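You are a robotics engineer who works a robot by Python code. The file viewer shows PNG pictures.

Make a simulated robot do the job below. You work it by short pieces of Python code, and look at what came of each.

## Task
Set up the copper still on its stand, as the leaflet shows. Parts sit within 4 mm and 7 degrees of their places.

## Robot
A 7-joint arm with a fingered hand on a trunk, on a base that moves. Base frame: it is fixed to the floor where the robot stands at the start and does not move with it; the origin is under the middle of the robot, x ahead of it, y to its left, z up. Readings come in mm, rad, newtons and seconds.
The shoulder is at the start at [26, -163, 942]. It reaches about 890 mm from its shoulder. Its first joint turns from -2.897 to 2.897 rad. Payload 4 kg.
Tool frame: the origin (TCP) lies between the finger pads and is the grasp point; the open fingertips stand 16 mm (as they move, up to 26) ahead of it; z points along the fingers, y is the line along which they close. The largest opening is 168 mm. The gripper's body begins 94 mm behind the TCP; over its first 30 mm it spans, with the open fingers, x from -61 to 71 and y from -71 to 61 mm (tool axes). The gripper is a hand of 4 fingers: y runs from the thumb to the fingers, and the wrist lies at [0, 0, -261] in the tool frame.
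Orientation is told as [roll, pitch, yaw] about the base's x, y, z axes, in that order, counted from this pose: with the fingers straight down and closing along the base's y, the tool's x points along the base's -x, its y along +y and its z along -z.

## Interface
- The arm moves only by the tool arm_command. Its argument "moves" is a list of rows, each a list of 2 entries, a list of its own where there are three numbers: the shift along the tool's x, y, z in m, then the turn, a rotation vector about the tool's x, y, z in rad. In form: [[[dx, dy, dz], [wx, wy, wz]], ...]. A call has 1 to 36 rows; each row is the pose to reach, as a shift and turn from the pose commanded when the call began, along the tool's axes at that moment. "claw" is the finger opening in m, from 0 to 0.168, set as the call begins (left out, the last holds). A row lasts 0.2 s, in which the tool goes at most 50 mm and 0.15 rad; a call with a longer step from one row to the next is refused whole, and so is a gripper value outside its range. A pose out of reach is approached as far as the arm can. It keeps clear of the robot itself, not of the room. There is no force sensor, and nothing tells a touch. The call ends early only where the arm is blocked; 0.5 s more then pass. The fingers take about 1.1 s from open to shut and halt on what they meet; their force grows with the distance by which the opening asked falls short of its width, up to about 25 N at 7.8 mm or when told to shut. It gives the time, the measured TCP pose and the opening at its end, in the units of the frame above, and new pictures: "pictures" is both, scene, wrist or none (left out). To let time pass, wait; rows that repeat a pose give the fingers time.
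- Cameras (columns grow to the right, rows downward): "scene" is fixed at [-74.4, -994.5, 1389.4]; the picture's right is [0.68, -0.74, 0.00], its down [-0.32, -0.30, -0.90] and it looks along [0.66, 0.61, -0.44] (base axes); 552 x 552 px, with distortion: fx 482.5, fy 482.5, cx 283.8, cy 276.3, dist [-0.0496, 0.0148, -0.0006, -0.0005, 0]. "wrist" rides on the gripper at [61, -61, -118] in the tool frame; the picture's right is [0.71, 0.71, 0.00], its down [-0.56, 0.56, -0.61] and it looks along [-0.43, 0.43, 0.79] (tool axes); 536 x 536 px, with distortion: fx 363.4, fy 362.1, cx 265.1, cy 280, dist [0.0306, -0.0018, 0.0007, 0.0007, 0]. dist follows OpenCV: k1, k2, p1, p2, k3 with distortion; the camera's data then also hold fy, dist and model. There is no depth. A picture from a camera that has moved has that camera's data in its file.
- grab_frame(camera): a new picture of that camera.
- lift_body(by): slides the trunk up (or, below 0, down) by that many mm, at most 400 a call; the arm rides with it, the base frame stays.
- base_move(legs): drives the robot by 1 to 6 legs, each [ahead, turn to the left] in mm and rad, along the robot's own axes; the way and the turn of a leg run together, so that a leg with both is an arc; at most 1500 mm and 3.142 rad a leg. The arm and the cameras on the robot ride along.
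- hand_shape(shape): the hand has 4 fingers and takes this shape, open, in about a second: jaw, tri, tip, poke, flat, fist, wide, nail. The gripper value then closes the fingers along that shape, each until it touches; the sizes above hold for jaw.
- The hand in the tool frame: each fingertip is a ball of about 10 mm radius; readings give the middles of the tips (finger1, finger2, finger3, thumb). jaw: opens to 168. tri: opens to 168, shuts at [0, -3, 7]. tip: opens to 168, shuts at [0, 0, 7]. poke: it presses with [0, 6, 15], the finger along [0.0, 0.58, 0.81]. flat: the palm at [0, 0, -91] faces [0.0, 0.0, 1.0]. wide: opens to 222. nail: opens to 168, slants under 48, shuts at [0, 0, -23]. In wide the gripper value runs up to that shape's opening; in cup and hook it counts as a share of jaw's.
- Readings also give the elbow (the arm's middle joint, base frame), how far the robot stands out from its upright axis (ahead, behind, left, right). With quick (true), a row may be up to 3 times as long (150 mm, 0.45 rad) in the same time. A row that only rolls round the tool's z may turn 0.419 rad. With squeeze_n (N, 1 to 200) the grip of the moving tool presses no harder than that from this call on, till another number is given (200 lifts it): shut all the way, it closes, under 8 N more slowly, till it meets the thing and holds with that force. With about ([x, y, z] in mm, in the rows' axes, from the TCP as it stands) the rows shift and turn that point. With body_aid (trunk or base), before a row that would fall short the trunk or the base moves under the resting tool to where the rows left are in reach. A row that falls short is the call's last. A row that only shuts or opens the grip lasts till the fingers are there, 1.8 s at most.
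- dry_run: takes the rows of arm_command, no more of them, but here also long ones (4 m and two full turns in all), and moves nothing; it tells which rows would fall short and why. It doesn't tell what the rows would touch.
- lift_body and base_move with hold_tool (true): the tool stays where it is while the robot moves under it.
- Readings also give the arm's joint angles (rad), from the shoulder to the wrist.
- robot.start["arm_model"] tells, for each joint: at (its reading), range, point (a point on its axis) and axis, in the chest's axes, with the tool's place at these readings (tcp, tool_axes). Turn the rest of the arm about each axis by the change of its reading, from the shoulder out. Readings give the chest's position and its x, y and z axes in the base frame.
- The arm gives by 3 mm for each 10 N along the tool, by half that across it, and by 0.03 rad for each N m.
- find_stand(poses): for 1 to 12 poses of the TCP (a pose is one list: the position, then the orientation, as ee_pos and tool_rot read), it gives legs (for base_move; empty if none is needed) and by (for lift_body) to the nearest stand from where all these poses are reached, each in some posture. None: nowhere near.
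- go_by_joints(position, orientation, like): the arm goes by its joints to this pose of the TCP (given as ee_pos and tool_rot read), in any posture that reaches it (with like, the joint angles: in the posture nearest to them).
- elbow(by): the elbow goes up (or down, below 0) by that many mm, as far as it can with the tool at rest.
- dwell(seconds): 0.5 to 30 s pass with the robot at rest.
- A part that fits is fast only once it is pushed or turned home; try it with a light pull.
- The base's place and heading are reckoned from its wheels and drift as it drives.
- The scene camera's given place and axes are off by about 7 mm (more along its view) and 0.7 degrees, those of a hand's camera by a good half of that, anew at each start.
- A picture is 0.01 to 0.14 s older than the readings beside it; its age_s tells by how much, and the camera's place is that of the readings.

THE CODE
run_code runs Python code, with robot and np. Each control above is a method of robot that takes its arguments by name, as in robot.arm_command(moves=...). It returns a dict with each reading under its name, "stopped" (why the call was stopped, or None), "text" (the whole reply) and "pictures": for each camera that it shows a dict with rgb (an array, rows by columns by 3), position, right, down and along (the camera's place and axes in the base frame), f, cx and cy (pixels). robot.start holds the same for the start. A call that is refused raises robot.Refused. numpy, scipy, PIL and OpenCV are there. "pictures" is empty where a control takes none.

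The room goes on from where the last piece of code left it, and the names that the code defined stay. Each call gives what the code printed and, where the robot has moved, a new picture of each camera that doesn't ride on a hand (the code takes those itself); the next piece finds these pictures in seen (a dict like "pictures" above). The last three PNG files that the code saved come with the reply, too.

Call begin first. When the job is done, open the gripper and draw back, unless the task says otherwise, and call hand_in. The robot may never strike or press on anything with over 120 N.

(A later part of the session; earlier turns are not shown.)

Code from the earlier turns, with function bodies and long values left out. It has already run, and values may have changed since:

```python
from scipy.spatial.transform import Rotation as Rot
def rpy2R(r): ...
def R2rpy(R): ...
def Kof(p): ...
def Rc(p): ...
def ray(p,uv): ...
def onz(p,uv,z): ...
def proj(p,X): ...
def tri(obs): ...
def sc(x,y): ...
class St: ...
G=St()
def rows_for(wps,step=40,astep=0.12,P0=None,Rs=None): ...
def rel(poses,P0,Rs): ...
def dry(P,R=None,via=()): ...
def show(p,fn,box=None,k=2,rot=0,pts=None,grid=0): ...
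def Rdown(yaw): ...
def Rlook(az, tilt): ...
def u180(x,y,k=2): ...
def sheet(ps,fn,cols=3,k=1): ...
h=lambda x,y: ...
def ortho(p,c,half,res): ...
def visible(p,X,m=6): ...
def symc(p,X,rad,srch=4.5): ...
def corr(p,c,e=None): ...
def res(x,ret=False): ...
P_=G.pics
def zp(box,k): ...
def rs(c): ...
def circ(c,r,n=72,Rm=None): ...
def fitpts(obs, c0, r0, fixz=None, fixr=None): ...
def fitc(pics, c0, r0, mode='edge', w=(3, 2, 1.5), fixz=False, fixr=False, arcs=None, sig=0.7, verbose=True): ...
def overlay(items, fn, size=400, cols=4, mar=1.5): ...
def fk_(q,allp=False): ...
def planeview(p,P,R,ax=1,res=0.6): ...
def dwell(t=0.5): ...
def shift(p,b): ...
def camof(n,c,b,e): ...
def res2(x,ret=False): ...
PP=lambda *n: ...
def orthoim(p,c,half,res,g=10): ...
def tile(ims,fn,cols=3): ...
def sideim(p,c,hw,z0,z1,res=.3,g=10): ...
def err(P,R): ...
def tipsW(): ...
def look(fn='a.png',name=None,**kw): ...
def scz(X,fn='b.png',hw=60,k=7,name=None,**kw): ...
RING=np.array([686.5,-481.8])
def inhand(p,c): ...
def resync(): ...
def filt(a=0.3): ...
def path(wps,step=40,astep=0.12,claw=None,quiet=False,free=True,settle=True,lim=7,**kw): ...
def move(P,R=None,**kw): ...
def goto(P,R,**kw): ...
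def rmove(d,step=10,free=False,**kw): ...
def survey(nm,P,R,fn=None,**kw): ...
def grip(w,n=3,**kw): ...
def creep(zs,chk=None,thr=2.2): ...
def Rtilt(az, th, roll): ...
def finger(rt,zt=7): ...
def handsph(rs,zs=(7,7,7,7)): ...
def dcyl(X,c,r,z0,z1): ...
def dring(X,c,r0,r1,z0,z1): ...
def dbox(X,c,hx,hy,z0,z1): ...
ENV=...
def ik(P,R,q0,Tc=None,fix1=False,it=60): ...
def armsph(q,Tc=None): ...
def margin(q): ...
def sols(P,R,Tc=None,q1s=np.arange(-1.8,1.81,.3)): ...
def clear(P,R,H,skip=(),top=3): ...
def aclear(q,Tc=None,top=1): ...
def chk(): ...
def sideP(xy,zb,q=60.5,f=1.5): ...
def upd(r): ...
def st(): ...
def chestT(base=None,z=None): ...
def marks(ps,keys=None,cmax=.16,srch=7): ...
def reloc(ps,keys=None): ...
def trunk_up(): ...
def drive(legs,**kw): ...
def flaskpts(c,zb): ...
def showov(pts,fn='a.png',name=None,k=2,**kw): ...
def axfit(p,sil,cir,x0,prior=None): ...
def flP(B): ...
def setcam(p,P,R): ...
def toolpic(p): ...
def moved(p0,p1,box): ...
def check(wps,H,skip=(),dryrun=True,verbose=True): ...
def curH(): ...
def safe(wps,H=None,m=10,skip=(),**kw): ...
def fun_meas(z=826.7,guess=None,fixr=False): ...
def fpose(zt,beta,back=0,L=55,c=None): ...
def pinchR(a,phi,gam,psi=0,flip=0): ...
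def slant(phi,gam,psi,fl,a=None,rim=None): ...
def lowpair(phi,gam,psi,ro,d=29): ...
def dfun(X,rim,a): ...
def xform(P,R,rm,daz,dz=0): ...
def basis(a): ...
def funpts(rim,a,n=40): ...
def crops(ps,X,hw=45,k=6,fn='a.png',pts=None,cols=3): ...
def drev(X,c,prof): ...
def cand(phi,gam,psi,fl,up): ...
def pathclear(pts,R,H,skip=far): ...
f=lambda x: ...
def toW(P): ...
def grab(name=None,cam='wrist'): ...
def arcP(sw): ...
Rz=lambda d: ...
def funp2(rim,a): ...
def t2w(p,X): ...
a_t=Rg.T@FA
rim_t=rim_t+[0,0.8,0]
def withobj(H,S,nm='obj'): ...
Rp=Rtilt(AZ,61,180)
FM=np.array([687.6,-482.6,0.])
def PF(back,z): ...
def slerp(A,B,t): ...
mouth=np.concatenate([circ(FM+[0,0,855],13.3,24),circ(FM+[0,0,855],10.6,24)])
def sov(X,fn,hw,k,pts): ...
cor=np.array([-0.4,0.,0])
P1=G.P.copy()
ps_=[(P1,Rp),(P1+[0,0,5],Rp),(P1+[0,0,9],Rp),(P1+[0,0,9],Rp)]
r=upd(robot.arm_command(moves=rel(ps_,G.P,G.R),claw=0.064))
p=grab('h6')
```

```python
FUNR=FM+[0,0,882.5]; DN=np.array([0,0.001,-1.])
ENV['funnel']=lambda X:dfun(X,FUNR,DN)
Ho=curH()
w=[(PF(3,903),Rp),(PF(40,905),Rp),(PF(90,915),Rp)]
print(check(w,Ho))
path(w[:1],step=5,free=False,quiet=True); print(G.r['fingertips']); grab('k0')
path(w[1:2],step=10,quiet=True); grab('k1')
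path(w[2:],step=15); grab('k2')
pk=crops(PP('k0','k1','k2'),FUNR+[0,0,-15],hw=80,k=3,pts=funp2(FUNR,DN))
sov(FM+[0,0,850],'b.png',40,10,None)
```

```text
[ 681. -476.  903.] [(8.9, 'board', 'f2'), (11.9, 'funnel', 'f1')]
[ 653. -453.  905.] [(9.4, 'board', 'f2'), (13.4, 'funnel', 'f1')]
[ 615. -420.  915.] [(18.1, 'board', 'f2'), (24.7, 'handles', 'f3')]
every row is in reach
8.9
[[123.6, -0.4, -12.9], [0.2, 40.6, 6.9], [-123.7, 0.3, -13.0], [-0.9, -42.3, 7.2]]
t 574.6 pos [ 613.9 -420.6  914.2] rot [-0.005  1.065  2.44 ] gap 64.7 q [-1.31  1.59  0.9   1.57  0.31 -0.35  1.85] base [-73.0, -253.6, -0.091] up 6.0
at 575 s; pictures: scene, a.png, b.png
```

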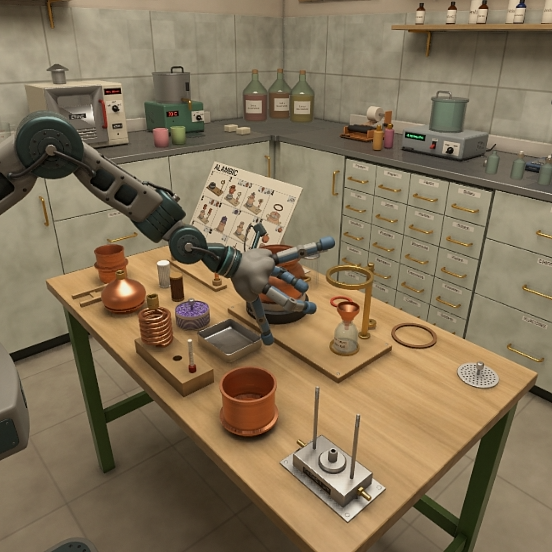

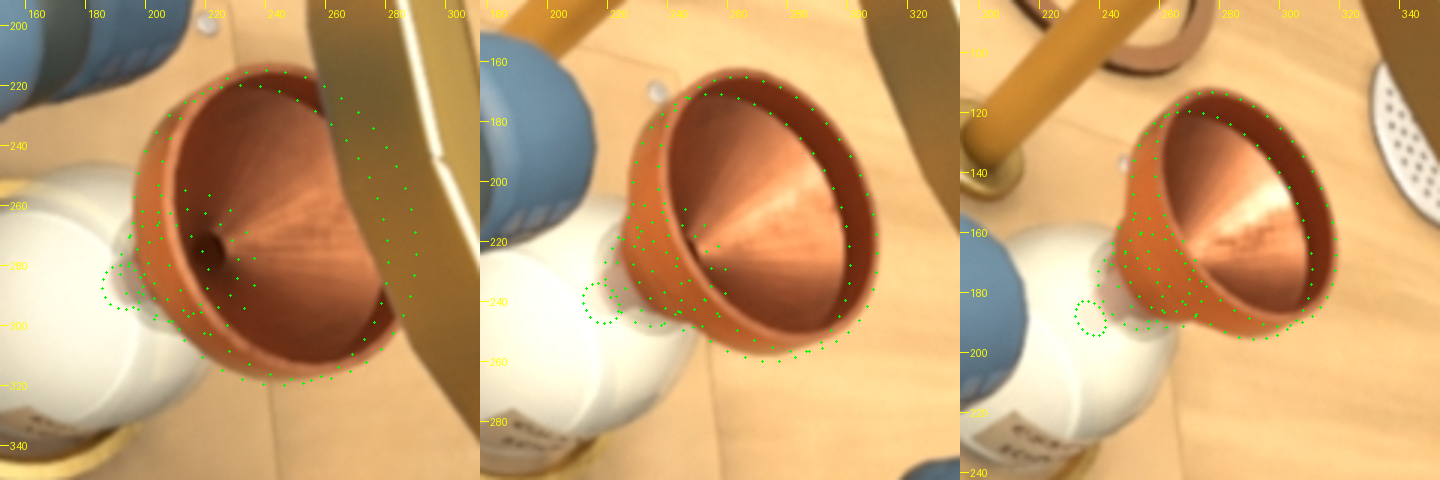

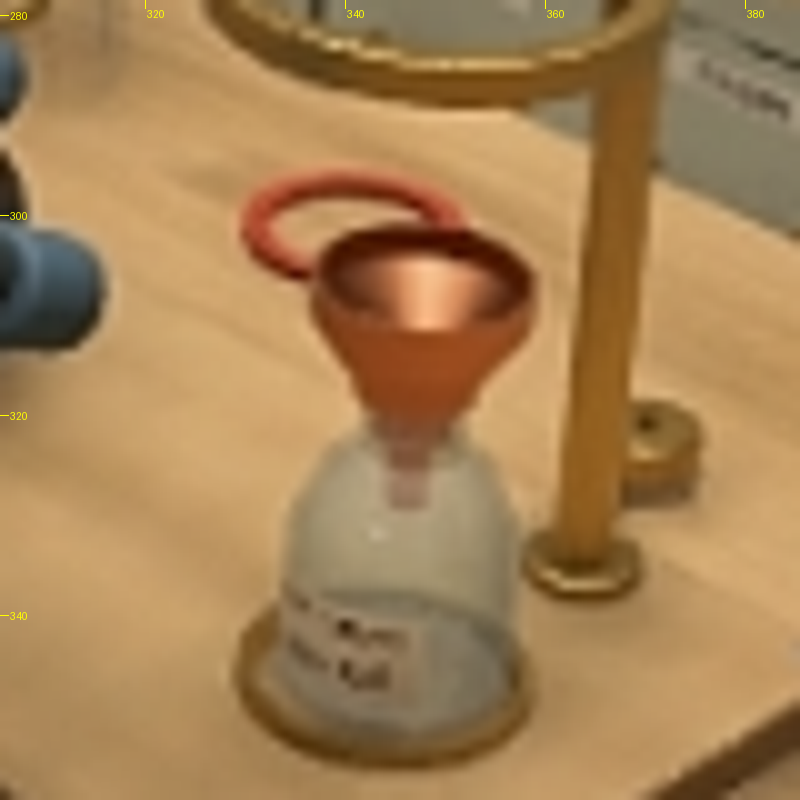

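```python
c=fitc(PP('k0','k1','k2'),FUNR+[.8,.8,0],23,'ridge',w=(4,2,1.5))
print('offset from RING',c[:2]-np.array(RING)[:2])
print({k:v for k,v in G.r.items() if k not in('pictures','text')})
```

```text
circle [ 689.166 -484.15   880.88    22.87 ] n [41, 32, 27] mad 0.39
offset from RING [ 2.666 -2.35 ]
{'stopped': None, 'time': 574.6, 'ee_pos': [615.3, -420.1, 909.5], 'tool_rot': [-0.005, 1.065, 2.439], 'finger_gap': 64.7, 'shape': 'tip', 'fingertips': [[123.6, -0.4, -12.9], [0.2, 40.6, 6.9], [-123.7, 0.3, -13.0], [-0.9, -42.3, 7.2]], 'joint angles': [-1.314, 1.587, 0.897, 1.571, 0.311, -0.351, 1.85], 'elbow': [253.2, -182.9, 1232.8], 'trunk travel left (down, up)': [-584.0, 6.0], 'robot x, y, heading': [-73.0, -253.6, -0.091], 'stands out': [754.0, 257.0, 267.0, 267.0], 'chest position': [-70.2, -250.9, 1100.7], 'chest axes': [[0.996, -0.0889, 0.0], [0.0889, 0.996, -0.0001], [0.0, 0.0001, 1.0]]}
at 575 s; pictures: none, as the robot has not moved
```

```python
w=[(np.array([585,-400,985.]),Rp),(np.array([560,-400,1060.]),Rdown(-130)),(np.array([560,-400,1080.]),Rdown(-60))]
safe(w,Ho,m=15,step=40)
upd(robot.hand_shape(shape='jaw')); grip(168,squeeze_n=200); trunk_up(); st()
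print(robot.find_stand(poses=[[811.5,-736.5,793,0,0,-0.5]]))
```

```text
t 581.3 pos [ 561.3 -401.1 1081. ] rot [-0.007  0.    -1.052] gap 64.7 q [-0.16  0.56  0.57  1.   -0.83  1.58 -0.18] base [-73.0, -253.6, -0.091] up 6.0
gap 167.8 [[93.2, 0.5, 6.7], [0.2, 94.3, 7.2], [-93.3, 0.3, 7.4], [0.2, -93.9, 7.7]] tcp [562.7, -400.5, 1076.3]
t 584.3 pos [ 559.6 -400.5 1086.7] rot [-0.007  0.    -1.052] gap 167.8 q [-0.16  0.56  0.57  1.   -0.84  1.58 -0.17] base [-73.0, -253.6, -0.091] up 0.0
{'stopped': None, 'text': 'legs: [[0.0, -0.588], [270.4, 0.0], [0.0, 0.065]]\nby: 0.0', 'legs': [[0.0, -0.588], [270.4, 0.0], [0.0, 0.065]], 'by': 0.0, 'pictures': {}}
at 584 s; pictures: scene
```

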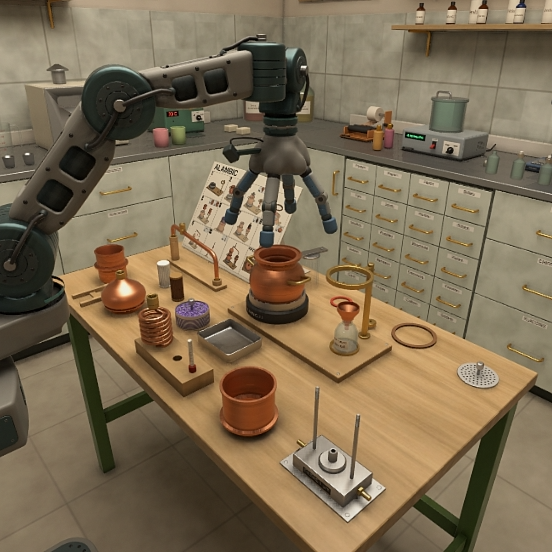

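```python
drive([[225,0]])
print(G.off)
safe([(np.array([640,-470,1060.]),Rdown(-45))],m=20); p=look('a.png','m0',k=2)
safe([(np.array([740,-560,1040.]),Rdown(-60))],m=20); p=look('b.png','m1',k=2)
marks(PP('m0','m1'))
```

```text
None
t 586.7 pos [ 785.4 -418.8 1087.3] rot [-0.004  0.    -1.053] gap 167.8 q [-0.16  0.56  0.57  1.   -0.84  1.58 -0.17] base [156.0, -272.6, -0.09] up 0.0
[-1.463 -0.47   0.001]
t 588.5 pos [ 640.  -470.9 1059.4] rot [-0.004 -0.003 -0.779] gap 167.8 q [-0.87  1.73  0.72  0.85 -1.28  1.57 -0.46] base [155.9, -272.5, -0.09] up 0.0
t 590.8 pos [ 740.7 -560.9 1038. ] rot [-0.005  0.001 -1.047] gap 167.8 q [-0.26  0.99  0.82  0.75 -0.84  1.57 -0.5 ] base [155.9, -272.6, -0.09] up 0.0
s3 [-0.4 -0.3] 0.02 | s4 [-0.7 -0.5] 0.05 | nut2 [-0.8 -0. ] 0.01 | 
s4 [-1.2 -0.6] 0.03 |
at 591 s; pictures: scene, a.png, b.png
```

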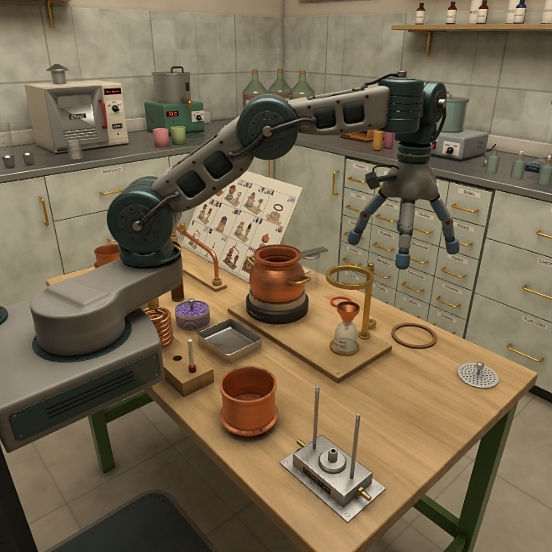

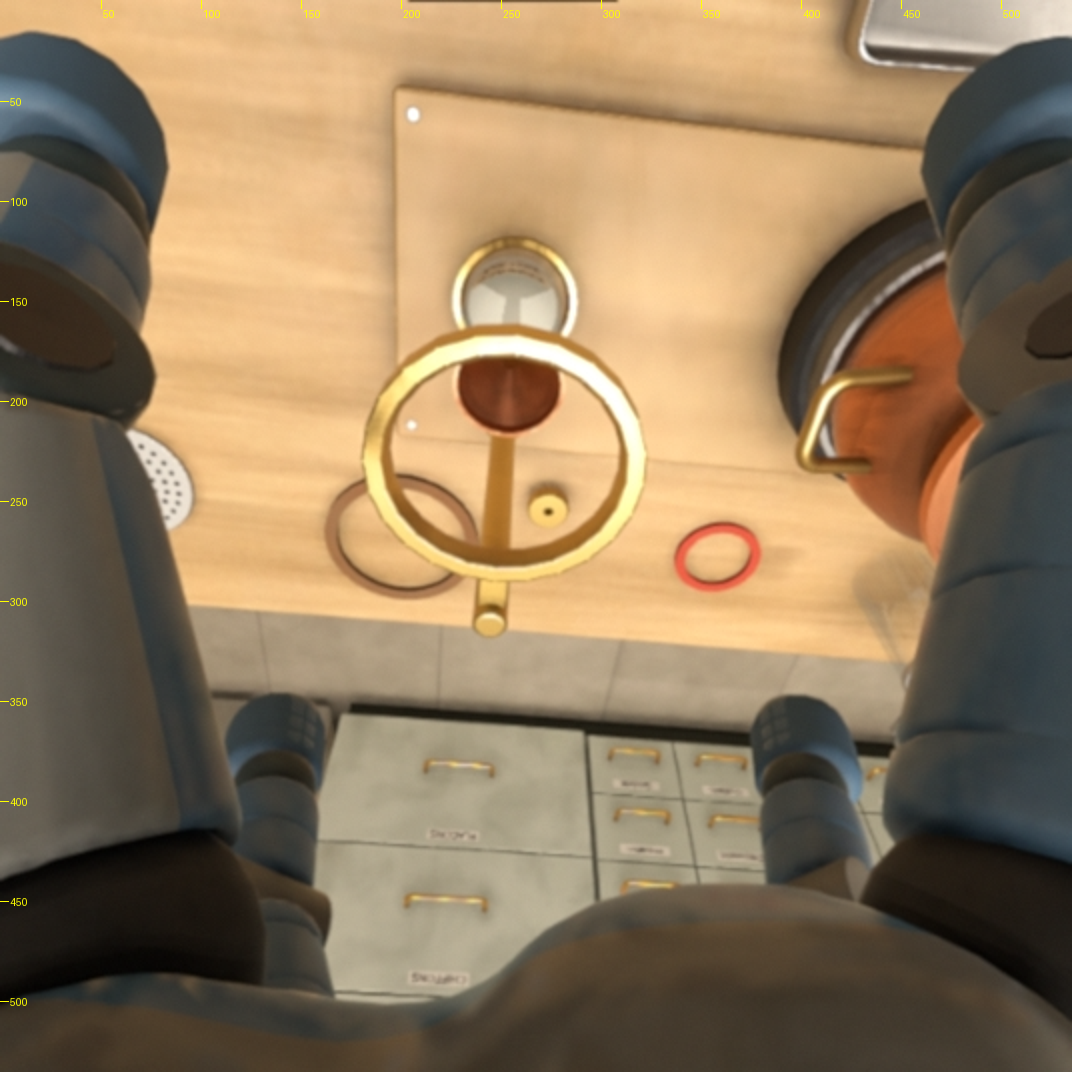

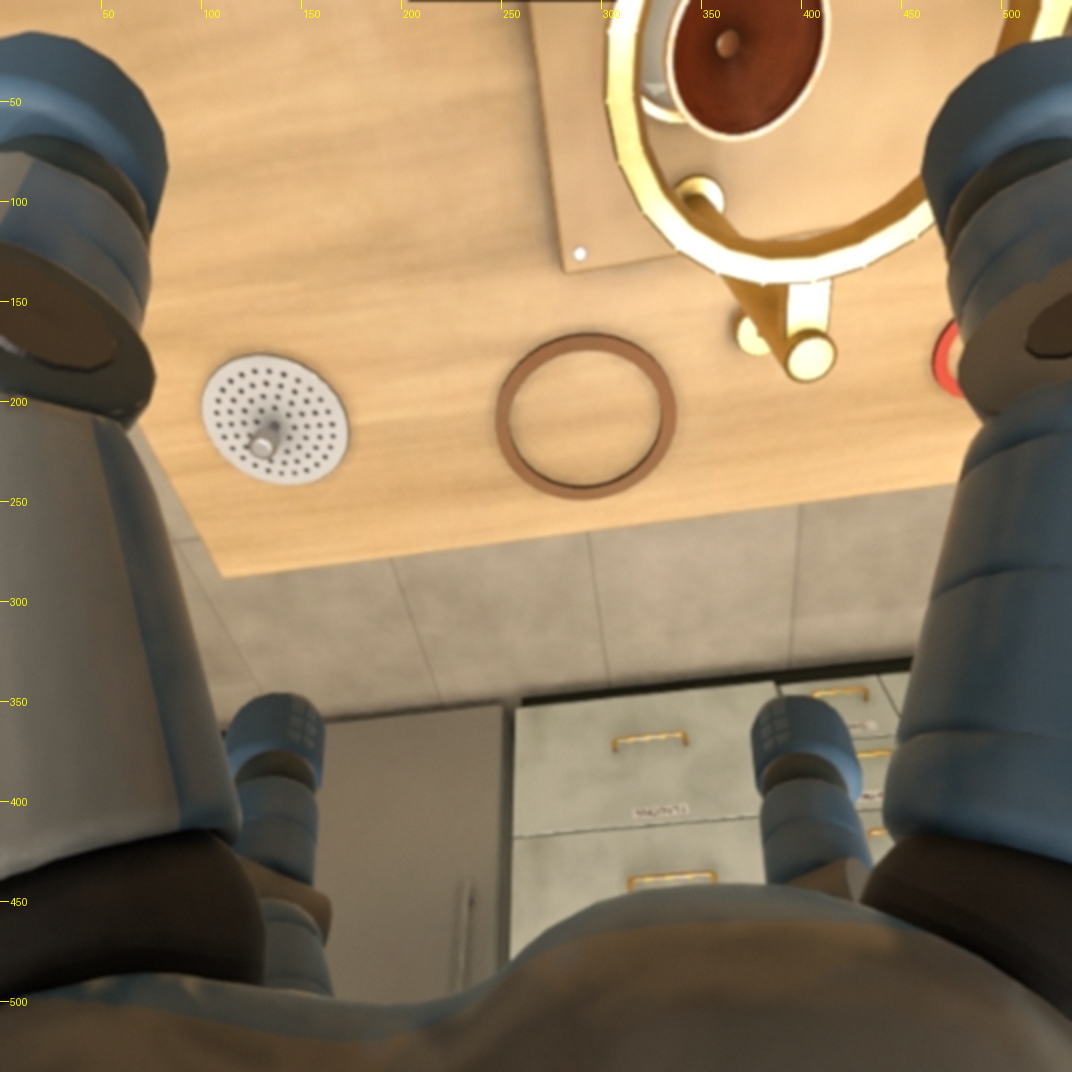

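```python
reloc(PP('m0','m1'))
c=fitc(PP('m0','m1'),FUNR+[.8,0,0],23,'ridge',w=(4,2,1.5)); print('offset from RING',c[:2]-np.array(RING)[:2])
c=fitc(PP('m0','m1'),FUNR+[.8,0,0],23,'ridge',w=(4,2,1.5),fixz=True)
cu=fitc(PP('m0','m1'),[686.5,-481.8,955.5],50,'edge',w=(3,2,1.5))
SV=np.array([811.5,-736.5,790.])
for th in (8,10,12,14,16):
    R=Rtilt(-38,th,0); P=SV-7*R[:,2]
    t=dry(P,R,via=[((760,-690,950),R),(P+[0,0,60],R)])['text'].split('fingertips')[0]; print(th,t[:300])
```

```text
s3 [-0.4 -0.3] 0.02 | s4 [-0.7 -0.5] 0.05 | nut2 [-0.8 -0. ] 0.01 | 
s4 [-1.2 -0.6] 0.03 | 
reloc [ 0.788  0.357 -0.   ] res 0.24040529931217786
circle [ 688.019 -482.656  884.455   23.252] n [31, 57] mad 0.01
offset from RING [ 1.519 -0.856]
circle [ 688.236 -482.257  882.5     23.433] n [30, 57] mad 0.0
circle [ 685.883 -481.66   957.926   48.094] n [90, 34] mad 0.24
8 every row is in reach

10 every row is in reach

12 every row is in reach

14 every row is in reach

16 every row is in reach
at 591 s; pictures: scene
```

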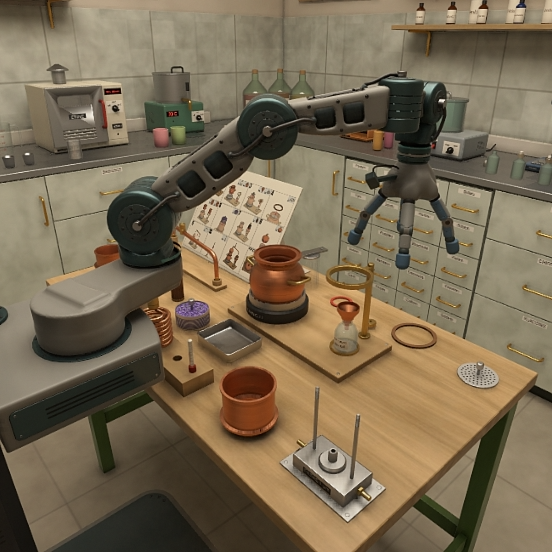

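```python
FUNR=np.array([688.1,-482.5,883.]); 
ENV['sieve']=lambda X:np.minimum(dcyl(X,(811.5,-736.5),41,764,767.5),dcyl(X,(811.5,-736.5),6.5,764,797))
Rs=Rtilt(-38,10,45)
Hj=curH()
safe([(np.array([760,-660,1000.]),Rs),(np.array([780,-710,880.]),Rs)],m=20); p=look('a.png','s0',k=2)
safe([(np.array([780,-710,870.]),Rtilt(-38,10,-25))],m=20); p=look('b.png','s1',k=2)
safe([(np.array([780,-710,870.]),Rtilt(-38,10,45)),(np.array([780,-710,870.]),Rtilt(-38,10,115))],m=20); p=look('c.png','s2',k=2)
```

```text
t 593.4 pos [ 780.3 -708.9  878.7] rot [ 0.122 -0.122 -1.458] gap 167.8 q [-0.11  0.89  1.35  0.21 -0.21  1.41 -0.78] base [155.9, -272.5, -0.09] up 38.0
t 596.5 pos [ 779.9 -711.7  870.2] rot [-0.07  -0.159 -0.219] gap 167.8 q [-0.1   0.88  1.3   0.33 -0.17  1.34 -2.04] base [155.9, -272.5, -0.09] up 38.0
t 601.9 pos [ 780.2 -711.   871. ] rot [ 0.158  0.072 -2.661] gap 167.8 q [-0.04  0.78  1.13  0.62 -0.08  1.22  0.34] base [155.9, -272.5, -0.09] up 47.0
at 602 s; pictures: scene, a.png, b.png, c.png
```

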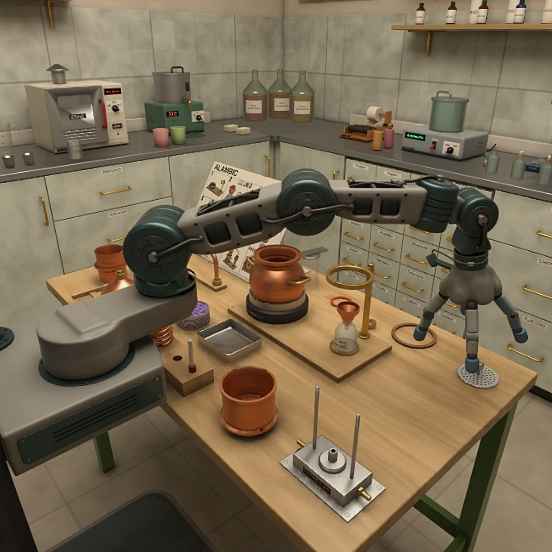

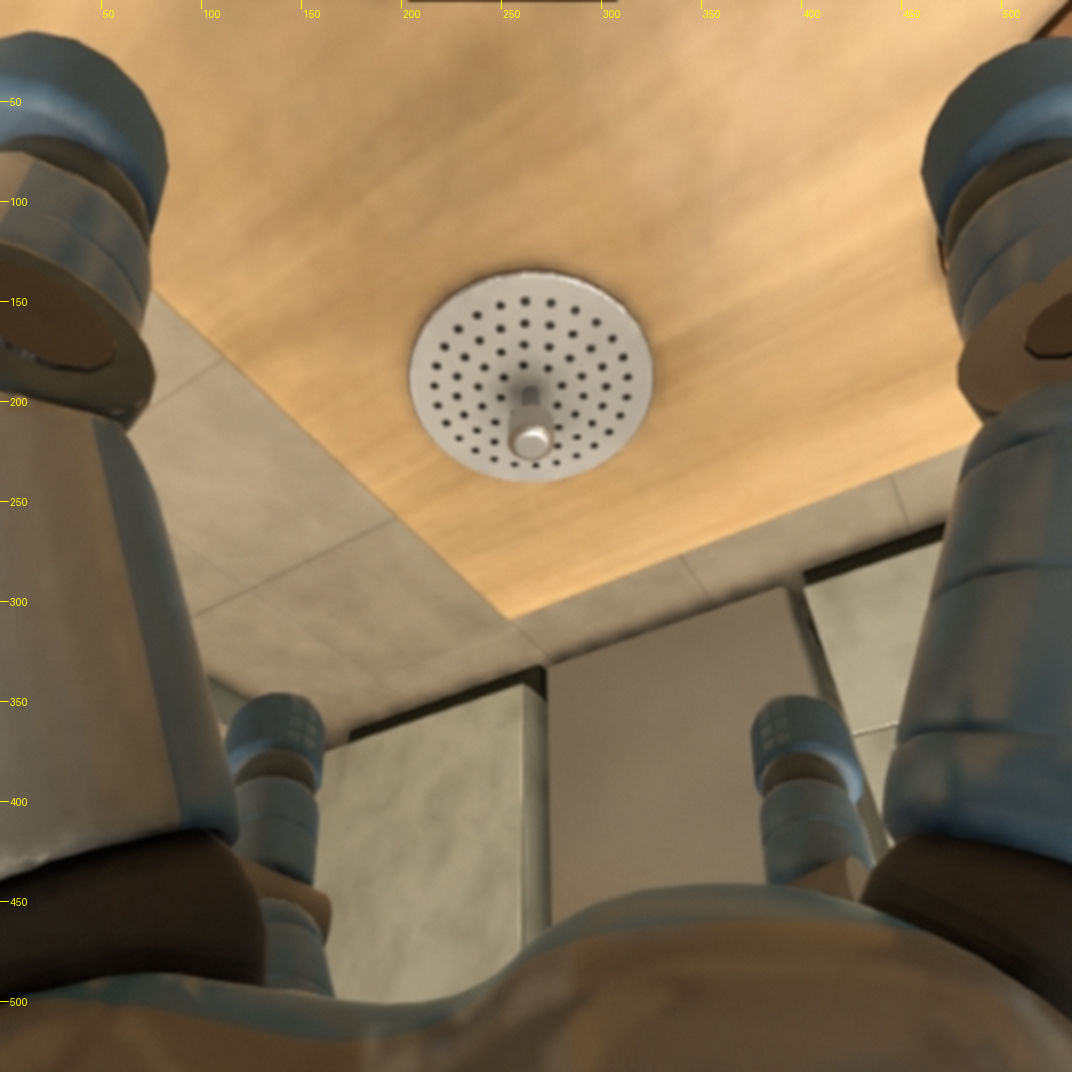

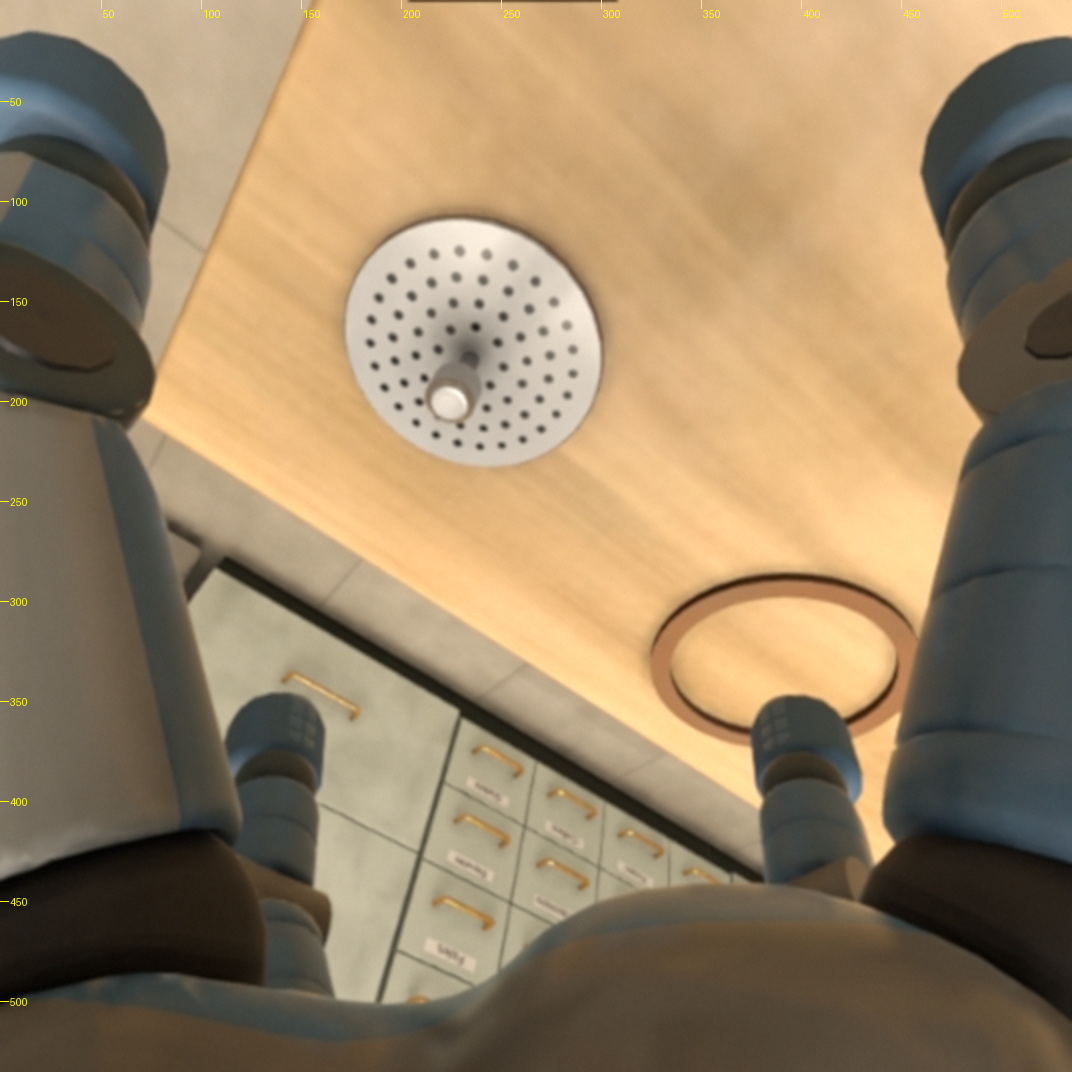

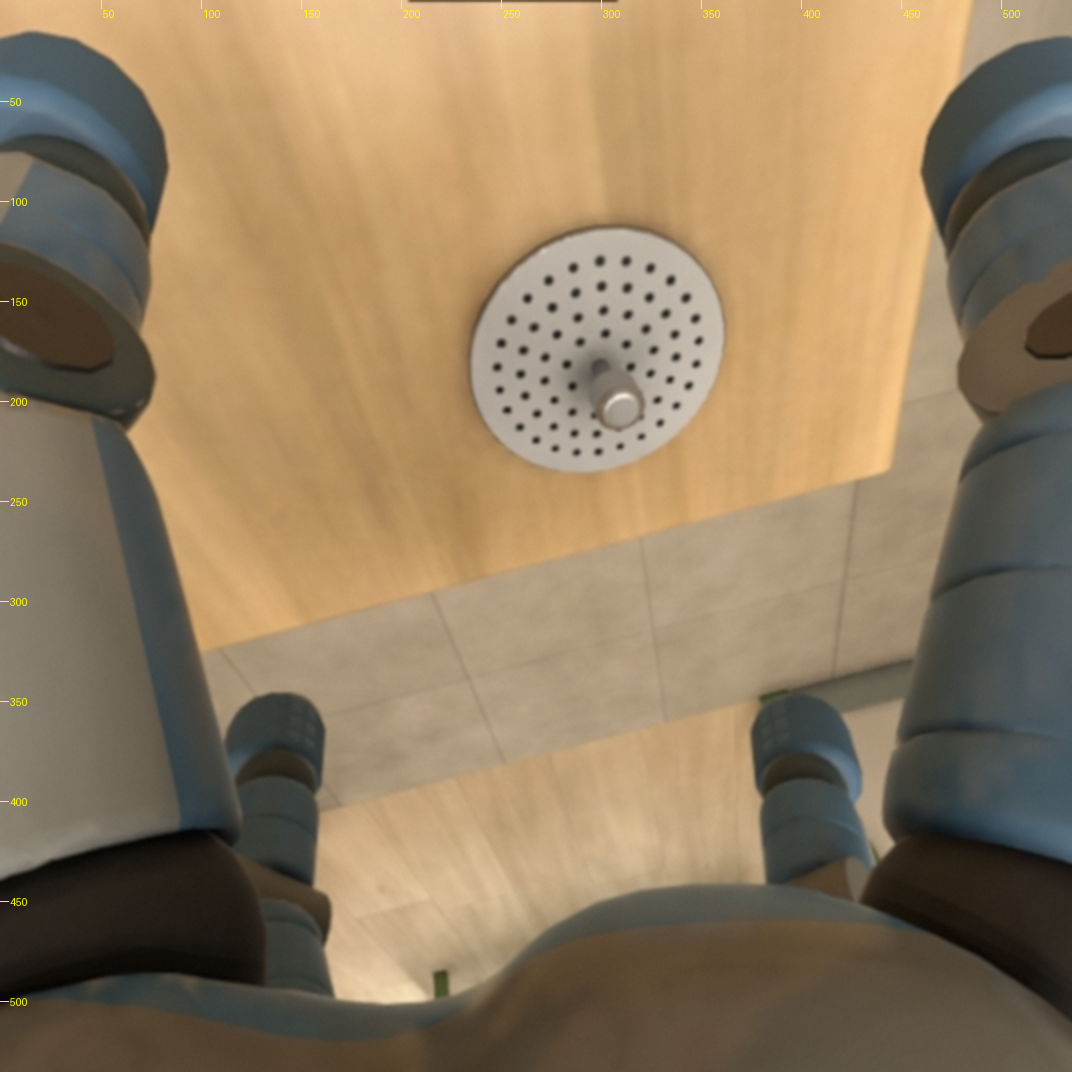

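```python
ps=PP('s0','s1','s2')
cs=fitc(ps,[811.5,-736.5,767],41,'edge',w=(4,2,1.5))
print(tri([(ps[0],h(531,443)),(ps[1],h(450,402)),(ps[2],h(620,408))]))
def kn(c): return np.concatenate([circ([c[0],c[1],z],r,20) for r,z in [(6.5,794.5),(6.5,780.5),(4.5,796.5)]])
pk=crops(ps,[cs[0],cs[1],785],hw=28,k=8,pts=kn(cs))
upd(robot.lift_body(by=40,hold_tool=True)); dwell(); resync(); st()
```

```text
circle [ 810.898 -737.232  767.099   41.447] n [57, 90, 90] mad 0.3
(array([ 811.092, -736.593,  795.731]), array([1.014, 0.591, 0.601]))
t 603.8 pos [ 780.5 -709.6  870.2] rot [ 0.158  0.072 -2.661] gap 167.8 q [-0.06  0.82  1.21  0.61 -0.07  1.15  0.32] base [155.9, -272.5, -0.09] up 7.0
at 604 s; pictures: scene, a.png
```

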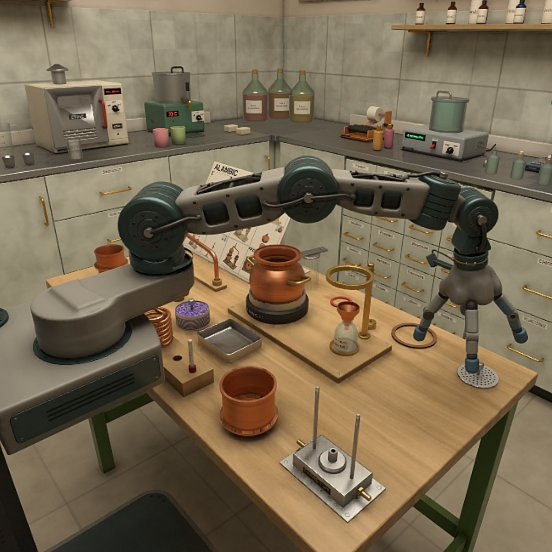

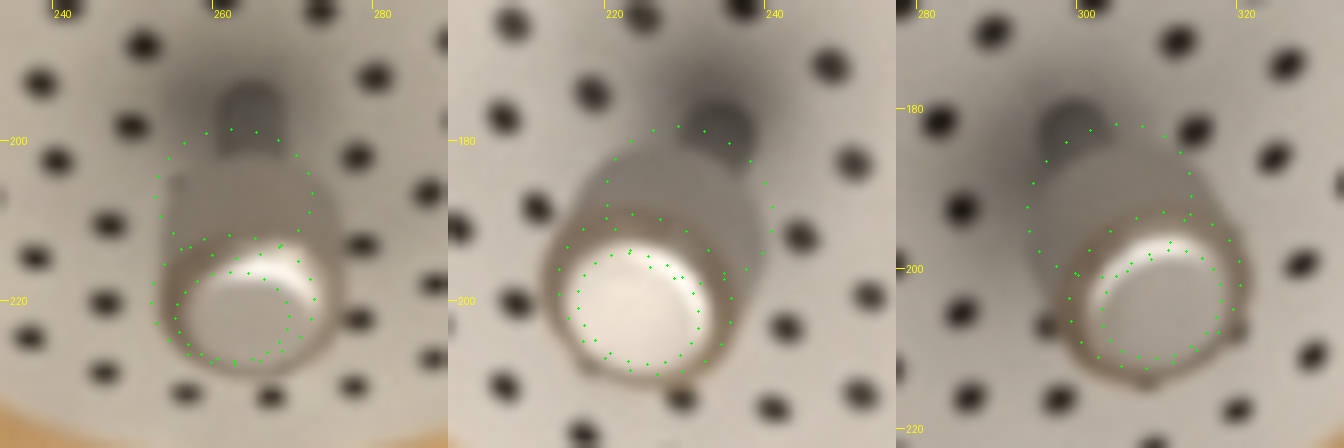

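```python
SV=np.array([811.0,-736.8,789.]); Ps=SV-7*Rs[:,2]
grip(44); Hs=curH()
w=[(np.array([785,-715,865.]),Rs),(Ps+[0,0,40],Rs),(Ps,Rs)]
print(check(w,Hs))
path(w[:2]); p=grab('s3'); print(fitc([p],cs[:3],cs[3],'edge',w=(4,2,1.5),fixz=True))
path(w[2:],step=10,free=False); p=showov(np.concatenate([kn(SV),circ(cs[:3],cs[3],60),tipsW()]),name='s4'); print(tipsW())
```

```text
gap 44.6 [[30.7, -0.1, 5.8], [-0.1, 31.2, 5.4], [-30.7, -0.5, 6.0], [0.4, -30.8, 5.9]] tcp [780.9, -709.6, 865.6]
[ 785. -715.  865.] [(57.2, 'sieve', 'f2'), (80.4, 'table', 'f3')]
[ 810. -736.  836.] [(26.9, 'sieve', 'f0'), (51.3, 'table', 'f3')]
[ 810. -736.  796.] [(7.8, 'sieve', 'f3'), (11.3, 'table', 'f3')]
every row is in reach
7.8
t 609.9 pos [ 808.6 -735.9  836.9] rot [ 0.124 -0.125 -1.463] gap 44.6 q [ 0.26  0.4   1.35  0.44 -0.04  1.18 -0.83] base [155.9, -272.5, -0.09] up 12.0
circle [ 811.853 -736.529  767.099   41.914] n [74] mad 0.29
[ 811.853 -736.529  767.099   41.914]
t 611.8 pos [ 810.6 -737.   795.7] rot [ 0.126 -0.126 -1.463] gap 44.6 q [ 0.31  0.34  1.43  0.42 -0.03  1.11 -0.83] base [155.9, -272.5, -0.09] up 12.0
[[ 808.037 -707.37   786.121]
 [ 842.08  -733.881  794.288]
 [ 814.457 -768.562  792.164]
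 [ 781.048 -741.017  786.003]]
at 612 s; pictures: scene, a.png
```

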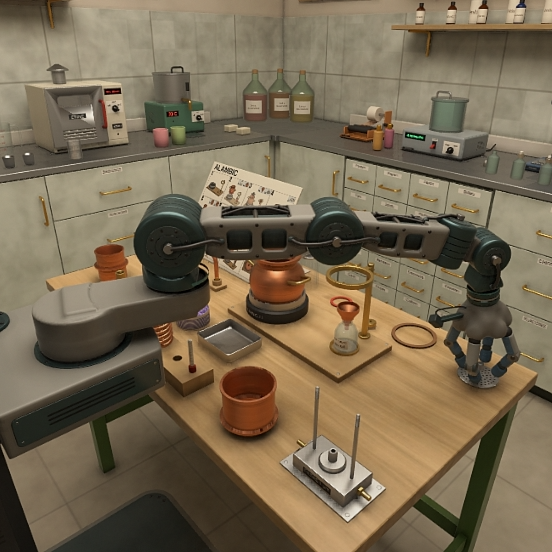

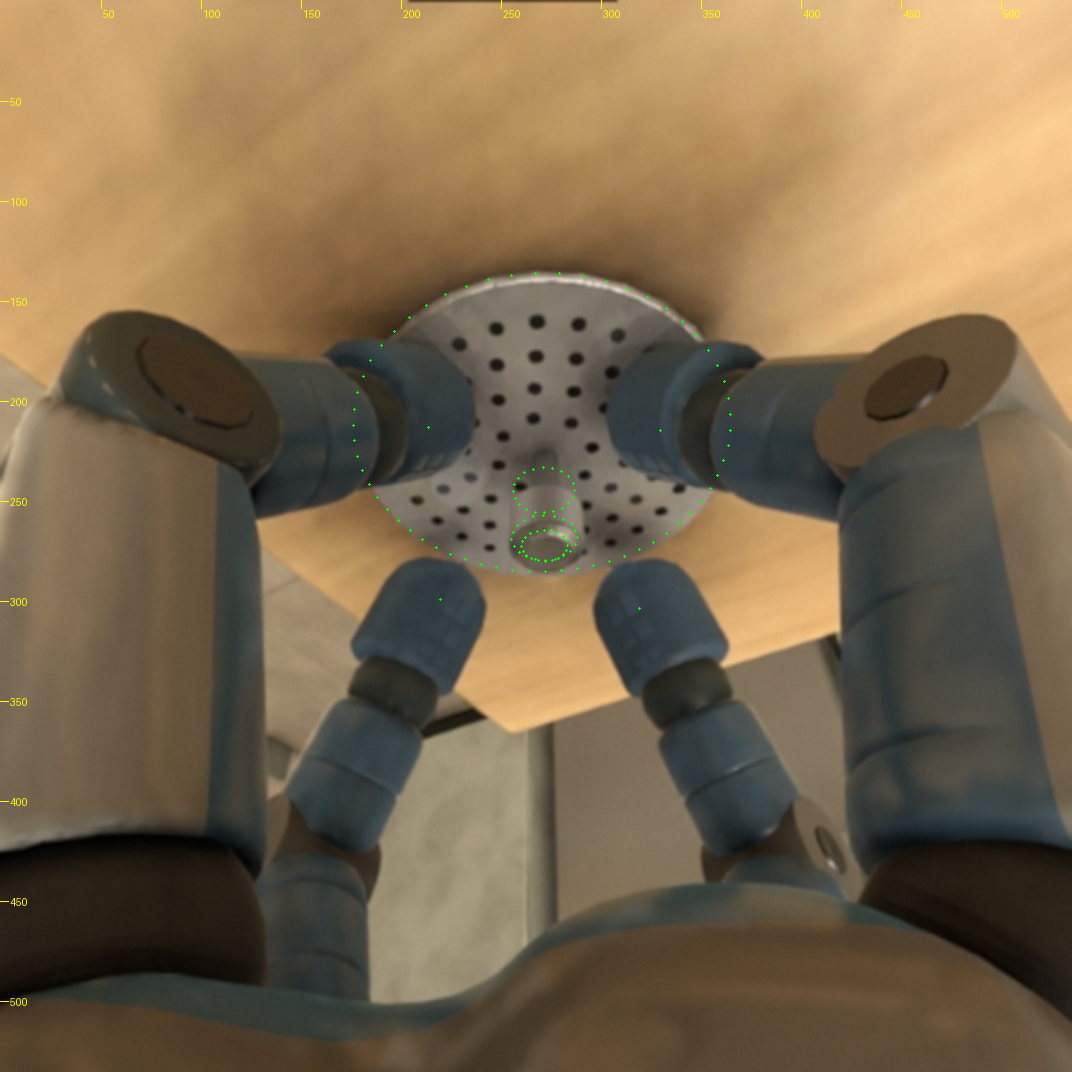

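```python
grip(0,4,squeeze_n=15); dwell(); print(G.r['fingertips']); grab('s5')
rmove([-3,2,15],step=4); print(G.r['finger_gap'],G.r['fingertips'])
p=showov(np.concatenate([circ(cs[:3]+G.P-Ps,cs[3],60)]),name='s6')
sov(G.P,'b.png',35,10,None)
```

```text
gap 13.0 [[15.0, -0.2, 6.0], [0.0, 12.9, 6.1], [-11.9, -0.4, 6.2], [-0.4, -15.3, 6.6]] tcp [810.9, -737.0, 791.0]
[[15.0, -0.2, 6.0], [0.0, 12.9, 6.1], [-11.9, -0.4, 6.2], [-0.4, -15.3, 6.6]]
t 616.4 pos [ 807.8 -734.8  810.8] rot [ 0.126 -0.124 -1.456] gap 12.9 q [ 0.26  0.4   1.38  0.46 -0.04  1.12 -0.84] base [155.9, -272.5, -0.09] up 12.0
12.9 [[15.0, -0.2, 6.0], [0.0, 12.9, 6.1], [-11.9, -0.4, 6.2], [-0.4, -15.3, 6.6]]
at 616 s; pictures: scene, a.png, b.png
```

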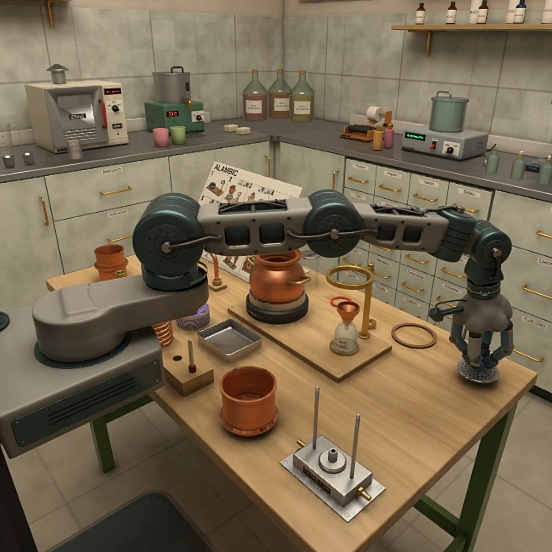

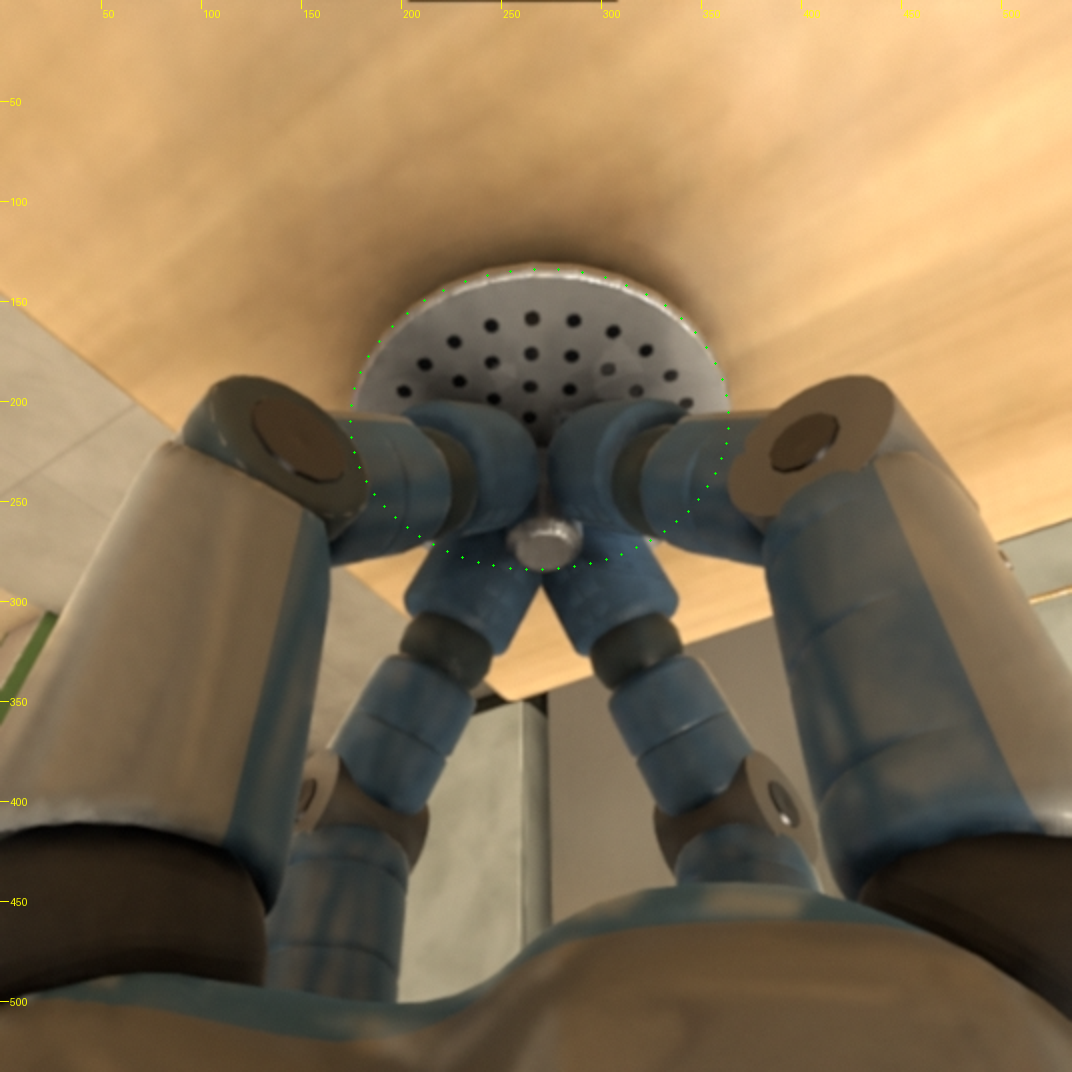

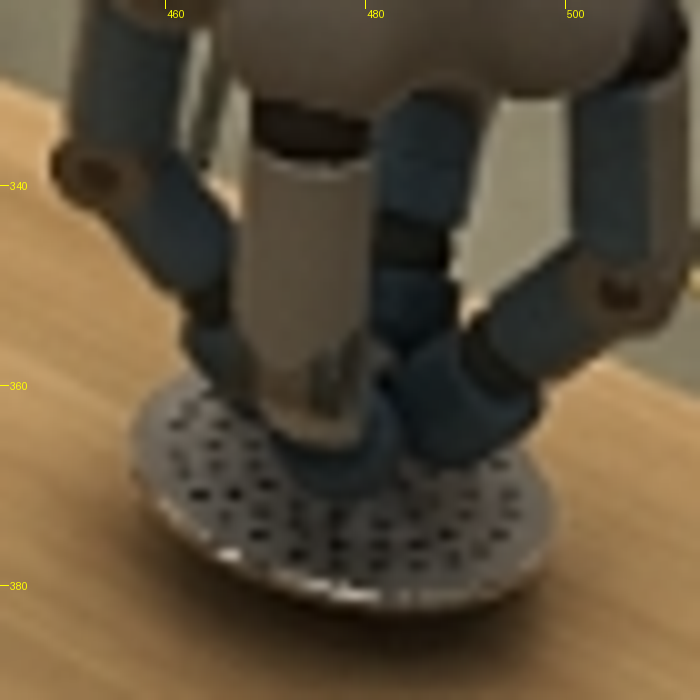

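```python
p=P_['s6']; c=fitc([p],cs[:3]+G.P-Ps+[0,0,0.3],41.2,'ridge',w=(4,2,1.5),fixz=True,fixr=True); sv_t=inhand(p,c); print(sv_t, Rs@sv_t)
POT=np.array([707.9,-259.6,0]); ENV.pop('sieve',None)
disc=np.c_[ (circ(c[:3],41,24)-p['tcp'])@p['R'], np.full(24,2.5)]
HS=withobj(curH(),disc,'sieve')
def PS(z): return POT+[0,0,z]-Rs@sv_t   # z: top of disc
w=[(np.array([780,-705,900.]),Rs),(np.array([750,-660,1030.]),Rs),(PS(1000)+[0,-60,0],Rs),(PS(960),Rs)]
print(check(w,HS))
safe(w,HS,m=12,step=30)
potr=np.concatenate([circ(POT+[0,0,932],57,60),circ(POT+[0,0,932],54,60),circ(POT+[0,0,929],45,60)])
p=showov(potr,name='s7'); sov(POT+[0,0,950],'b.png',45,9,potr)
```

```text
circle [ 808.412 -735.452  782.399   41.2  ] n [51] mad 0.3
[ 3.257 -3.196 27.975] [  0.314  -0.19  -28.343]
[ 780. -705.  900.] [(24.9, 'table', 'sieve'), (108.9, 'uring', 'cam')]
[ 750. -660. 1030.] [(93.3, 'uring', 'cam'), (113.7, 'table', 'sieve')]
[ 708. -319. 1028.] [(35.1, 'post', 'sieve'), (42.1, 'arm_', 'sieve')]
[ 708. -259.  988.] [(25.4, 'pot', 'sieve'), (59.4, 'handles', 'sieve')]
every row is in reach
24.9
t 622.2 pos [ 707.5 -261.   989.2] rot [ 0.126 -0.124 -1.456] gap 13.1 q [-1.23  1.39  0.37  1.62  0.13  0.99 -0.48] base [155.9, -272.5, -0.09] up 12.0
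at 622 s; pictures: scene, a.png, b.png
```

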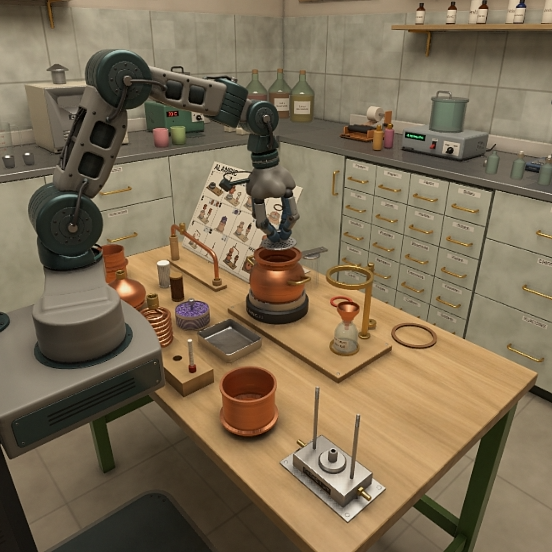

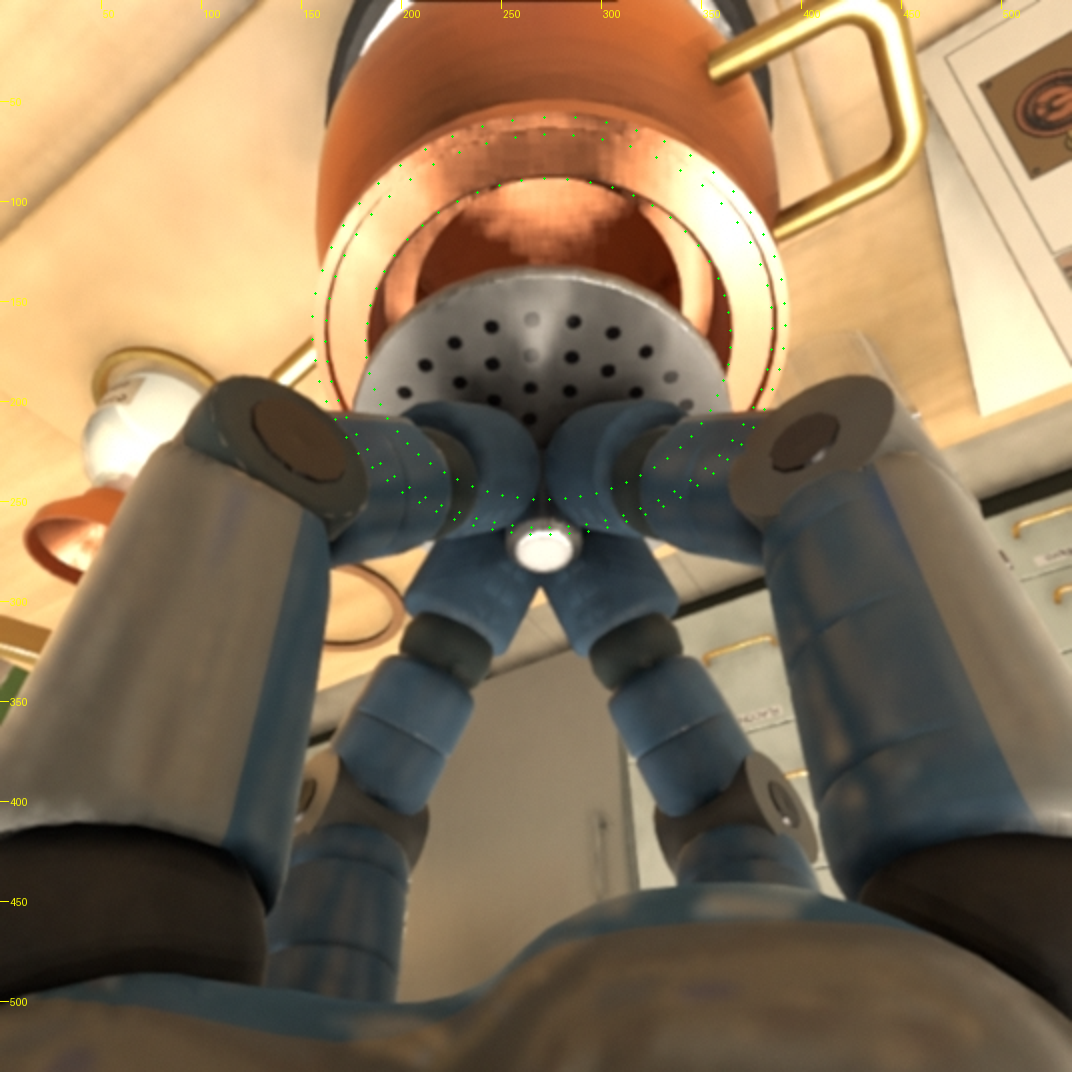

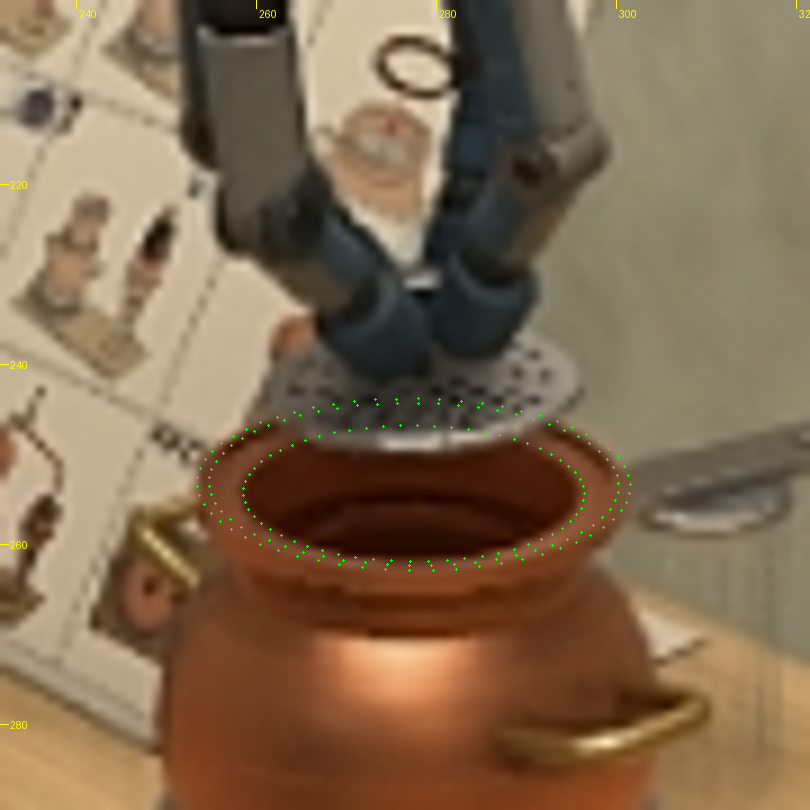

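```python
path([(PS(934),Rs)],step=10)
p=grab('s8')
cm=fitc([p],POT+[0,0,929],45,'edge',w=(3,2,1.5),fixz=True,fixr=True)
cd=fitc([p],t2w(p,sv_t)[0],41.2,'ridge',w=(3,2,1.5),fixz=True,fixr=True)
print(cd[:2]-cm[:2])
show(p,'a.png',box=(120,60,420,300),k=4,grid=20,pts=proj(p,np.concatenate([circ(cm[:3],45,60),circ(cd[:3],41.2,60)])))
```

```text
t 623.7 pos [ 708.  -260.2  963.9] rot [ 0.126 -0.124 -1.456] gap 13.1 q [-1.23  1.39  0.41  1.66  0.12  0.91 -0.46] base [155.9, -272.5, -0.09] up 12.0
circle [ 707.63  -259.076  929.      45.   ] n [56] mad 0.25
circle [ 708.792 -261.064  934.93    41.2  ] n [32] mad 0.59
[ 1.162 -1.988]
at 624 s; pictures: scene, a.png
```

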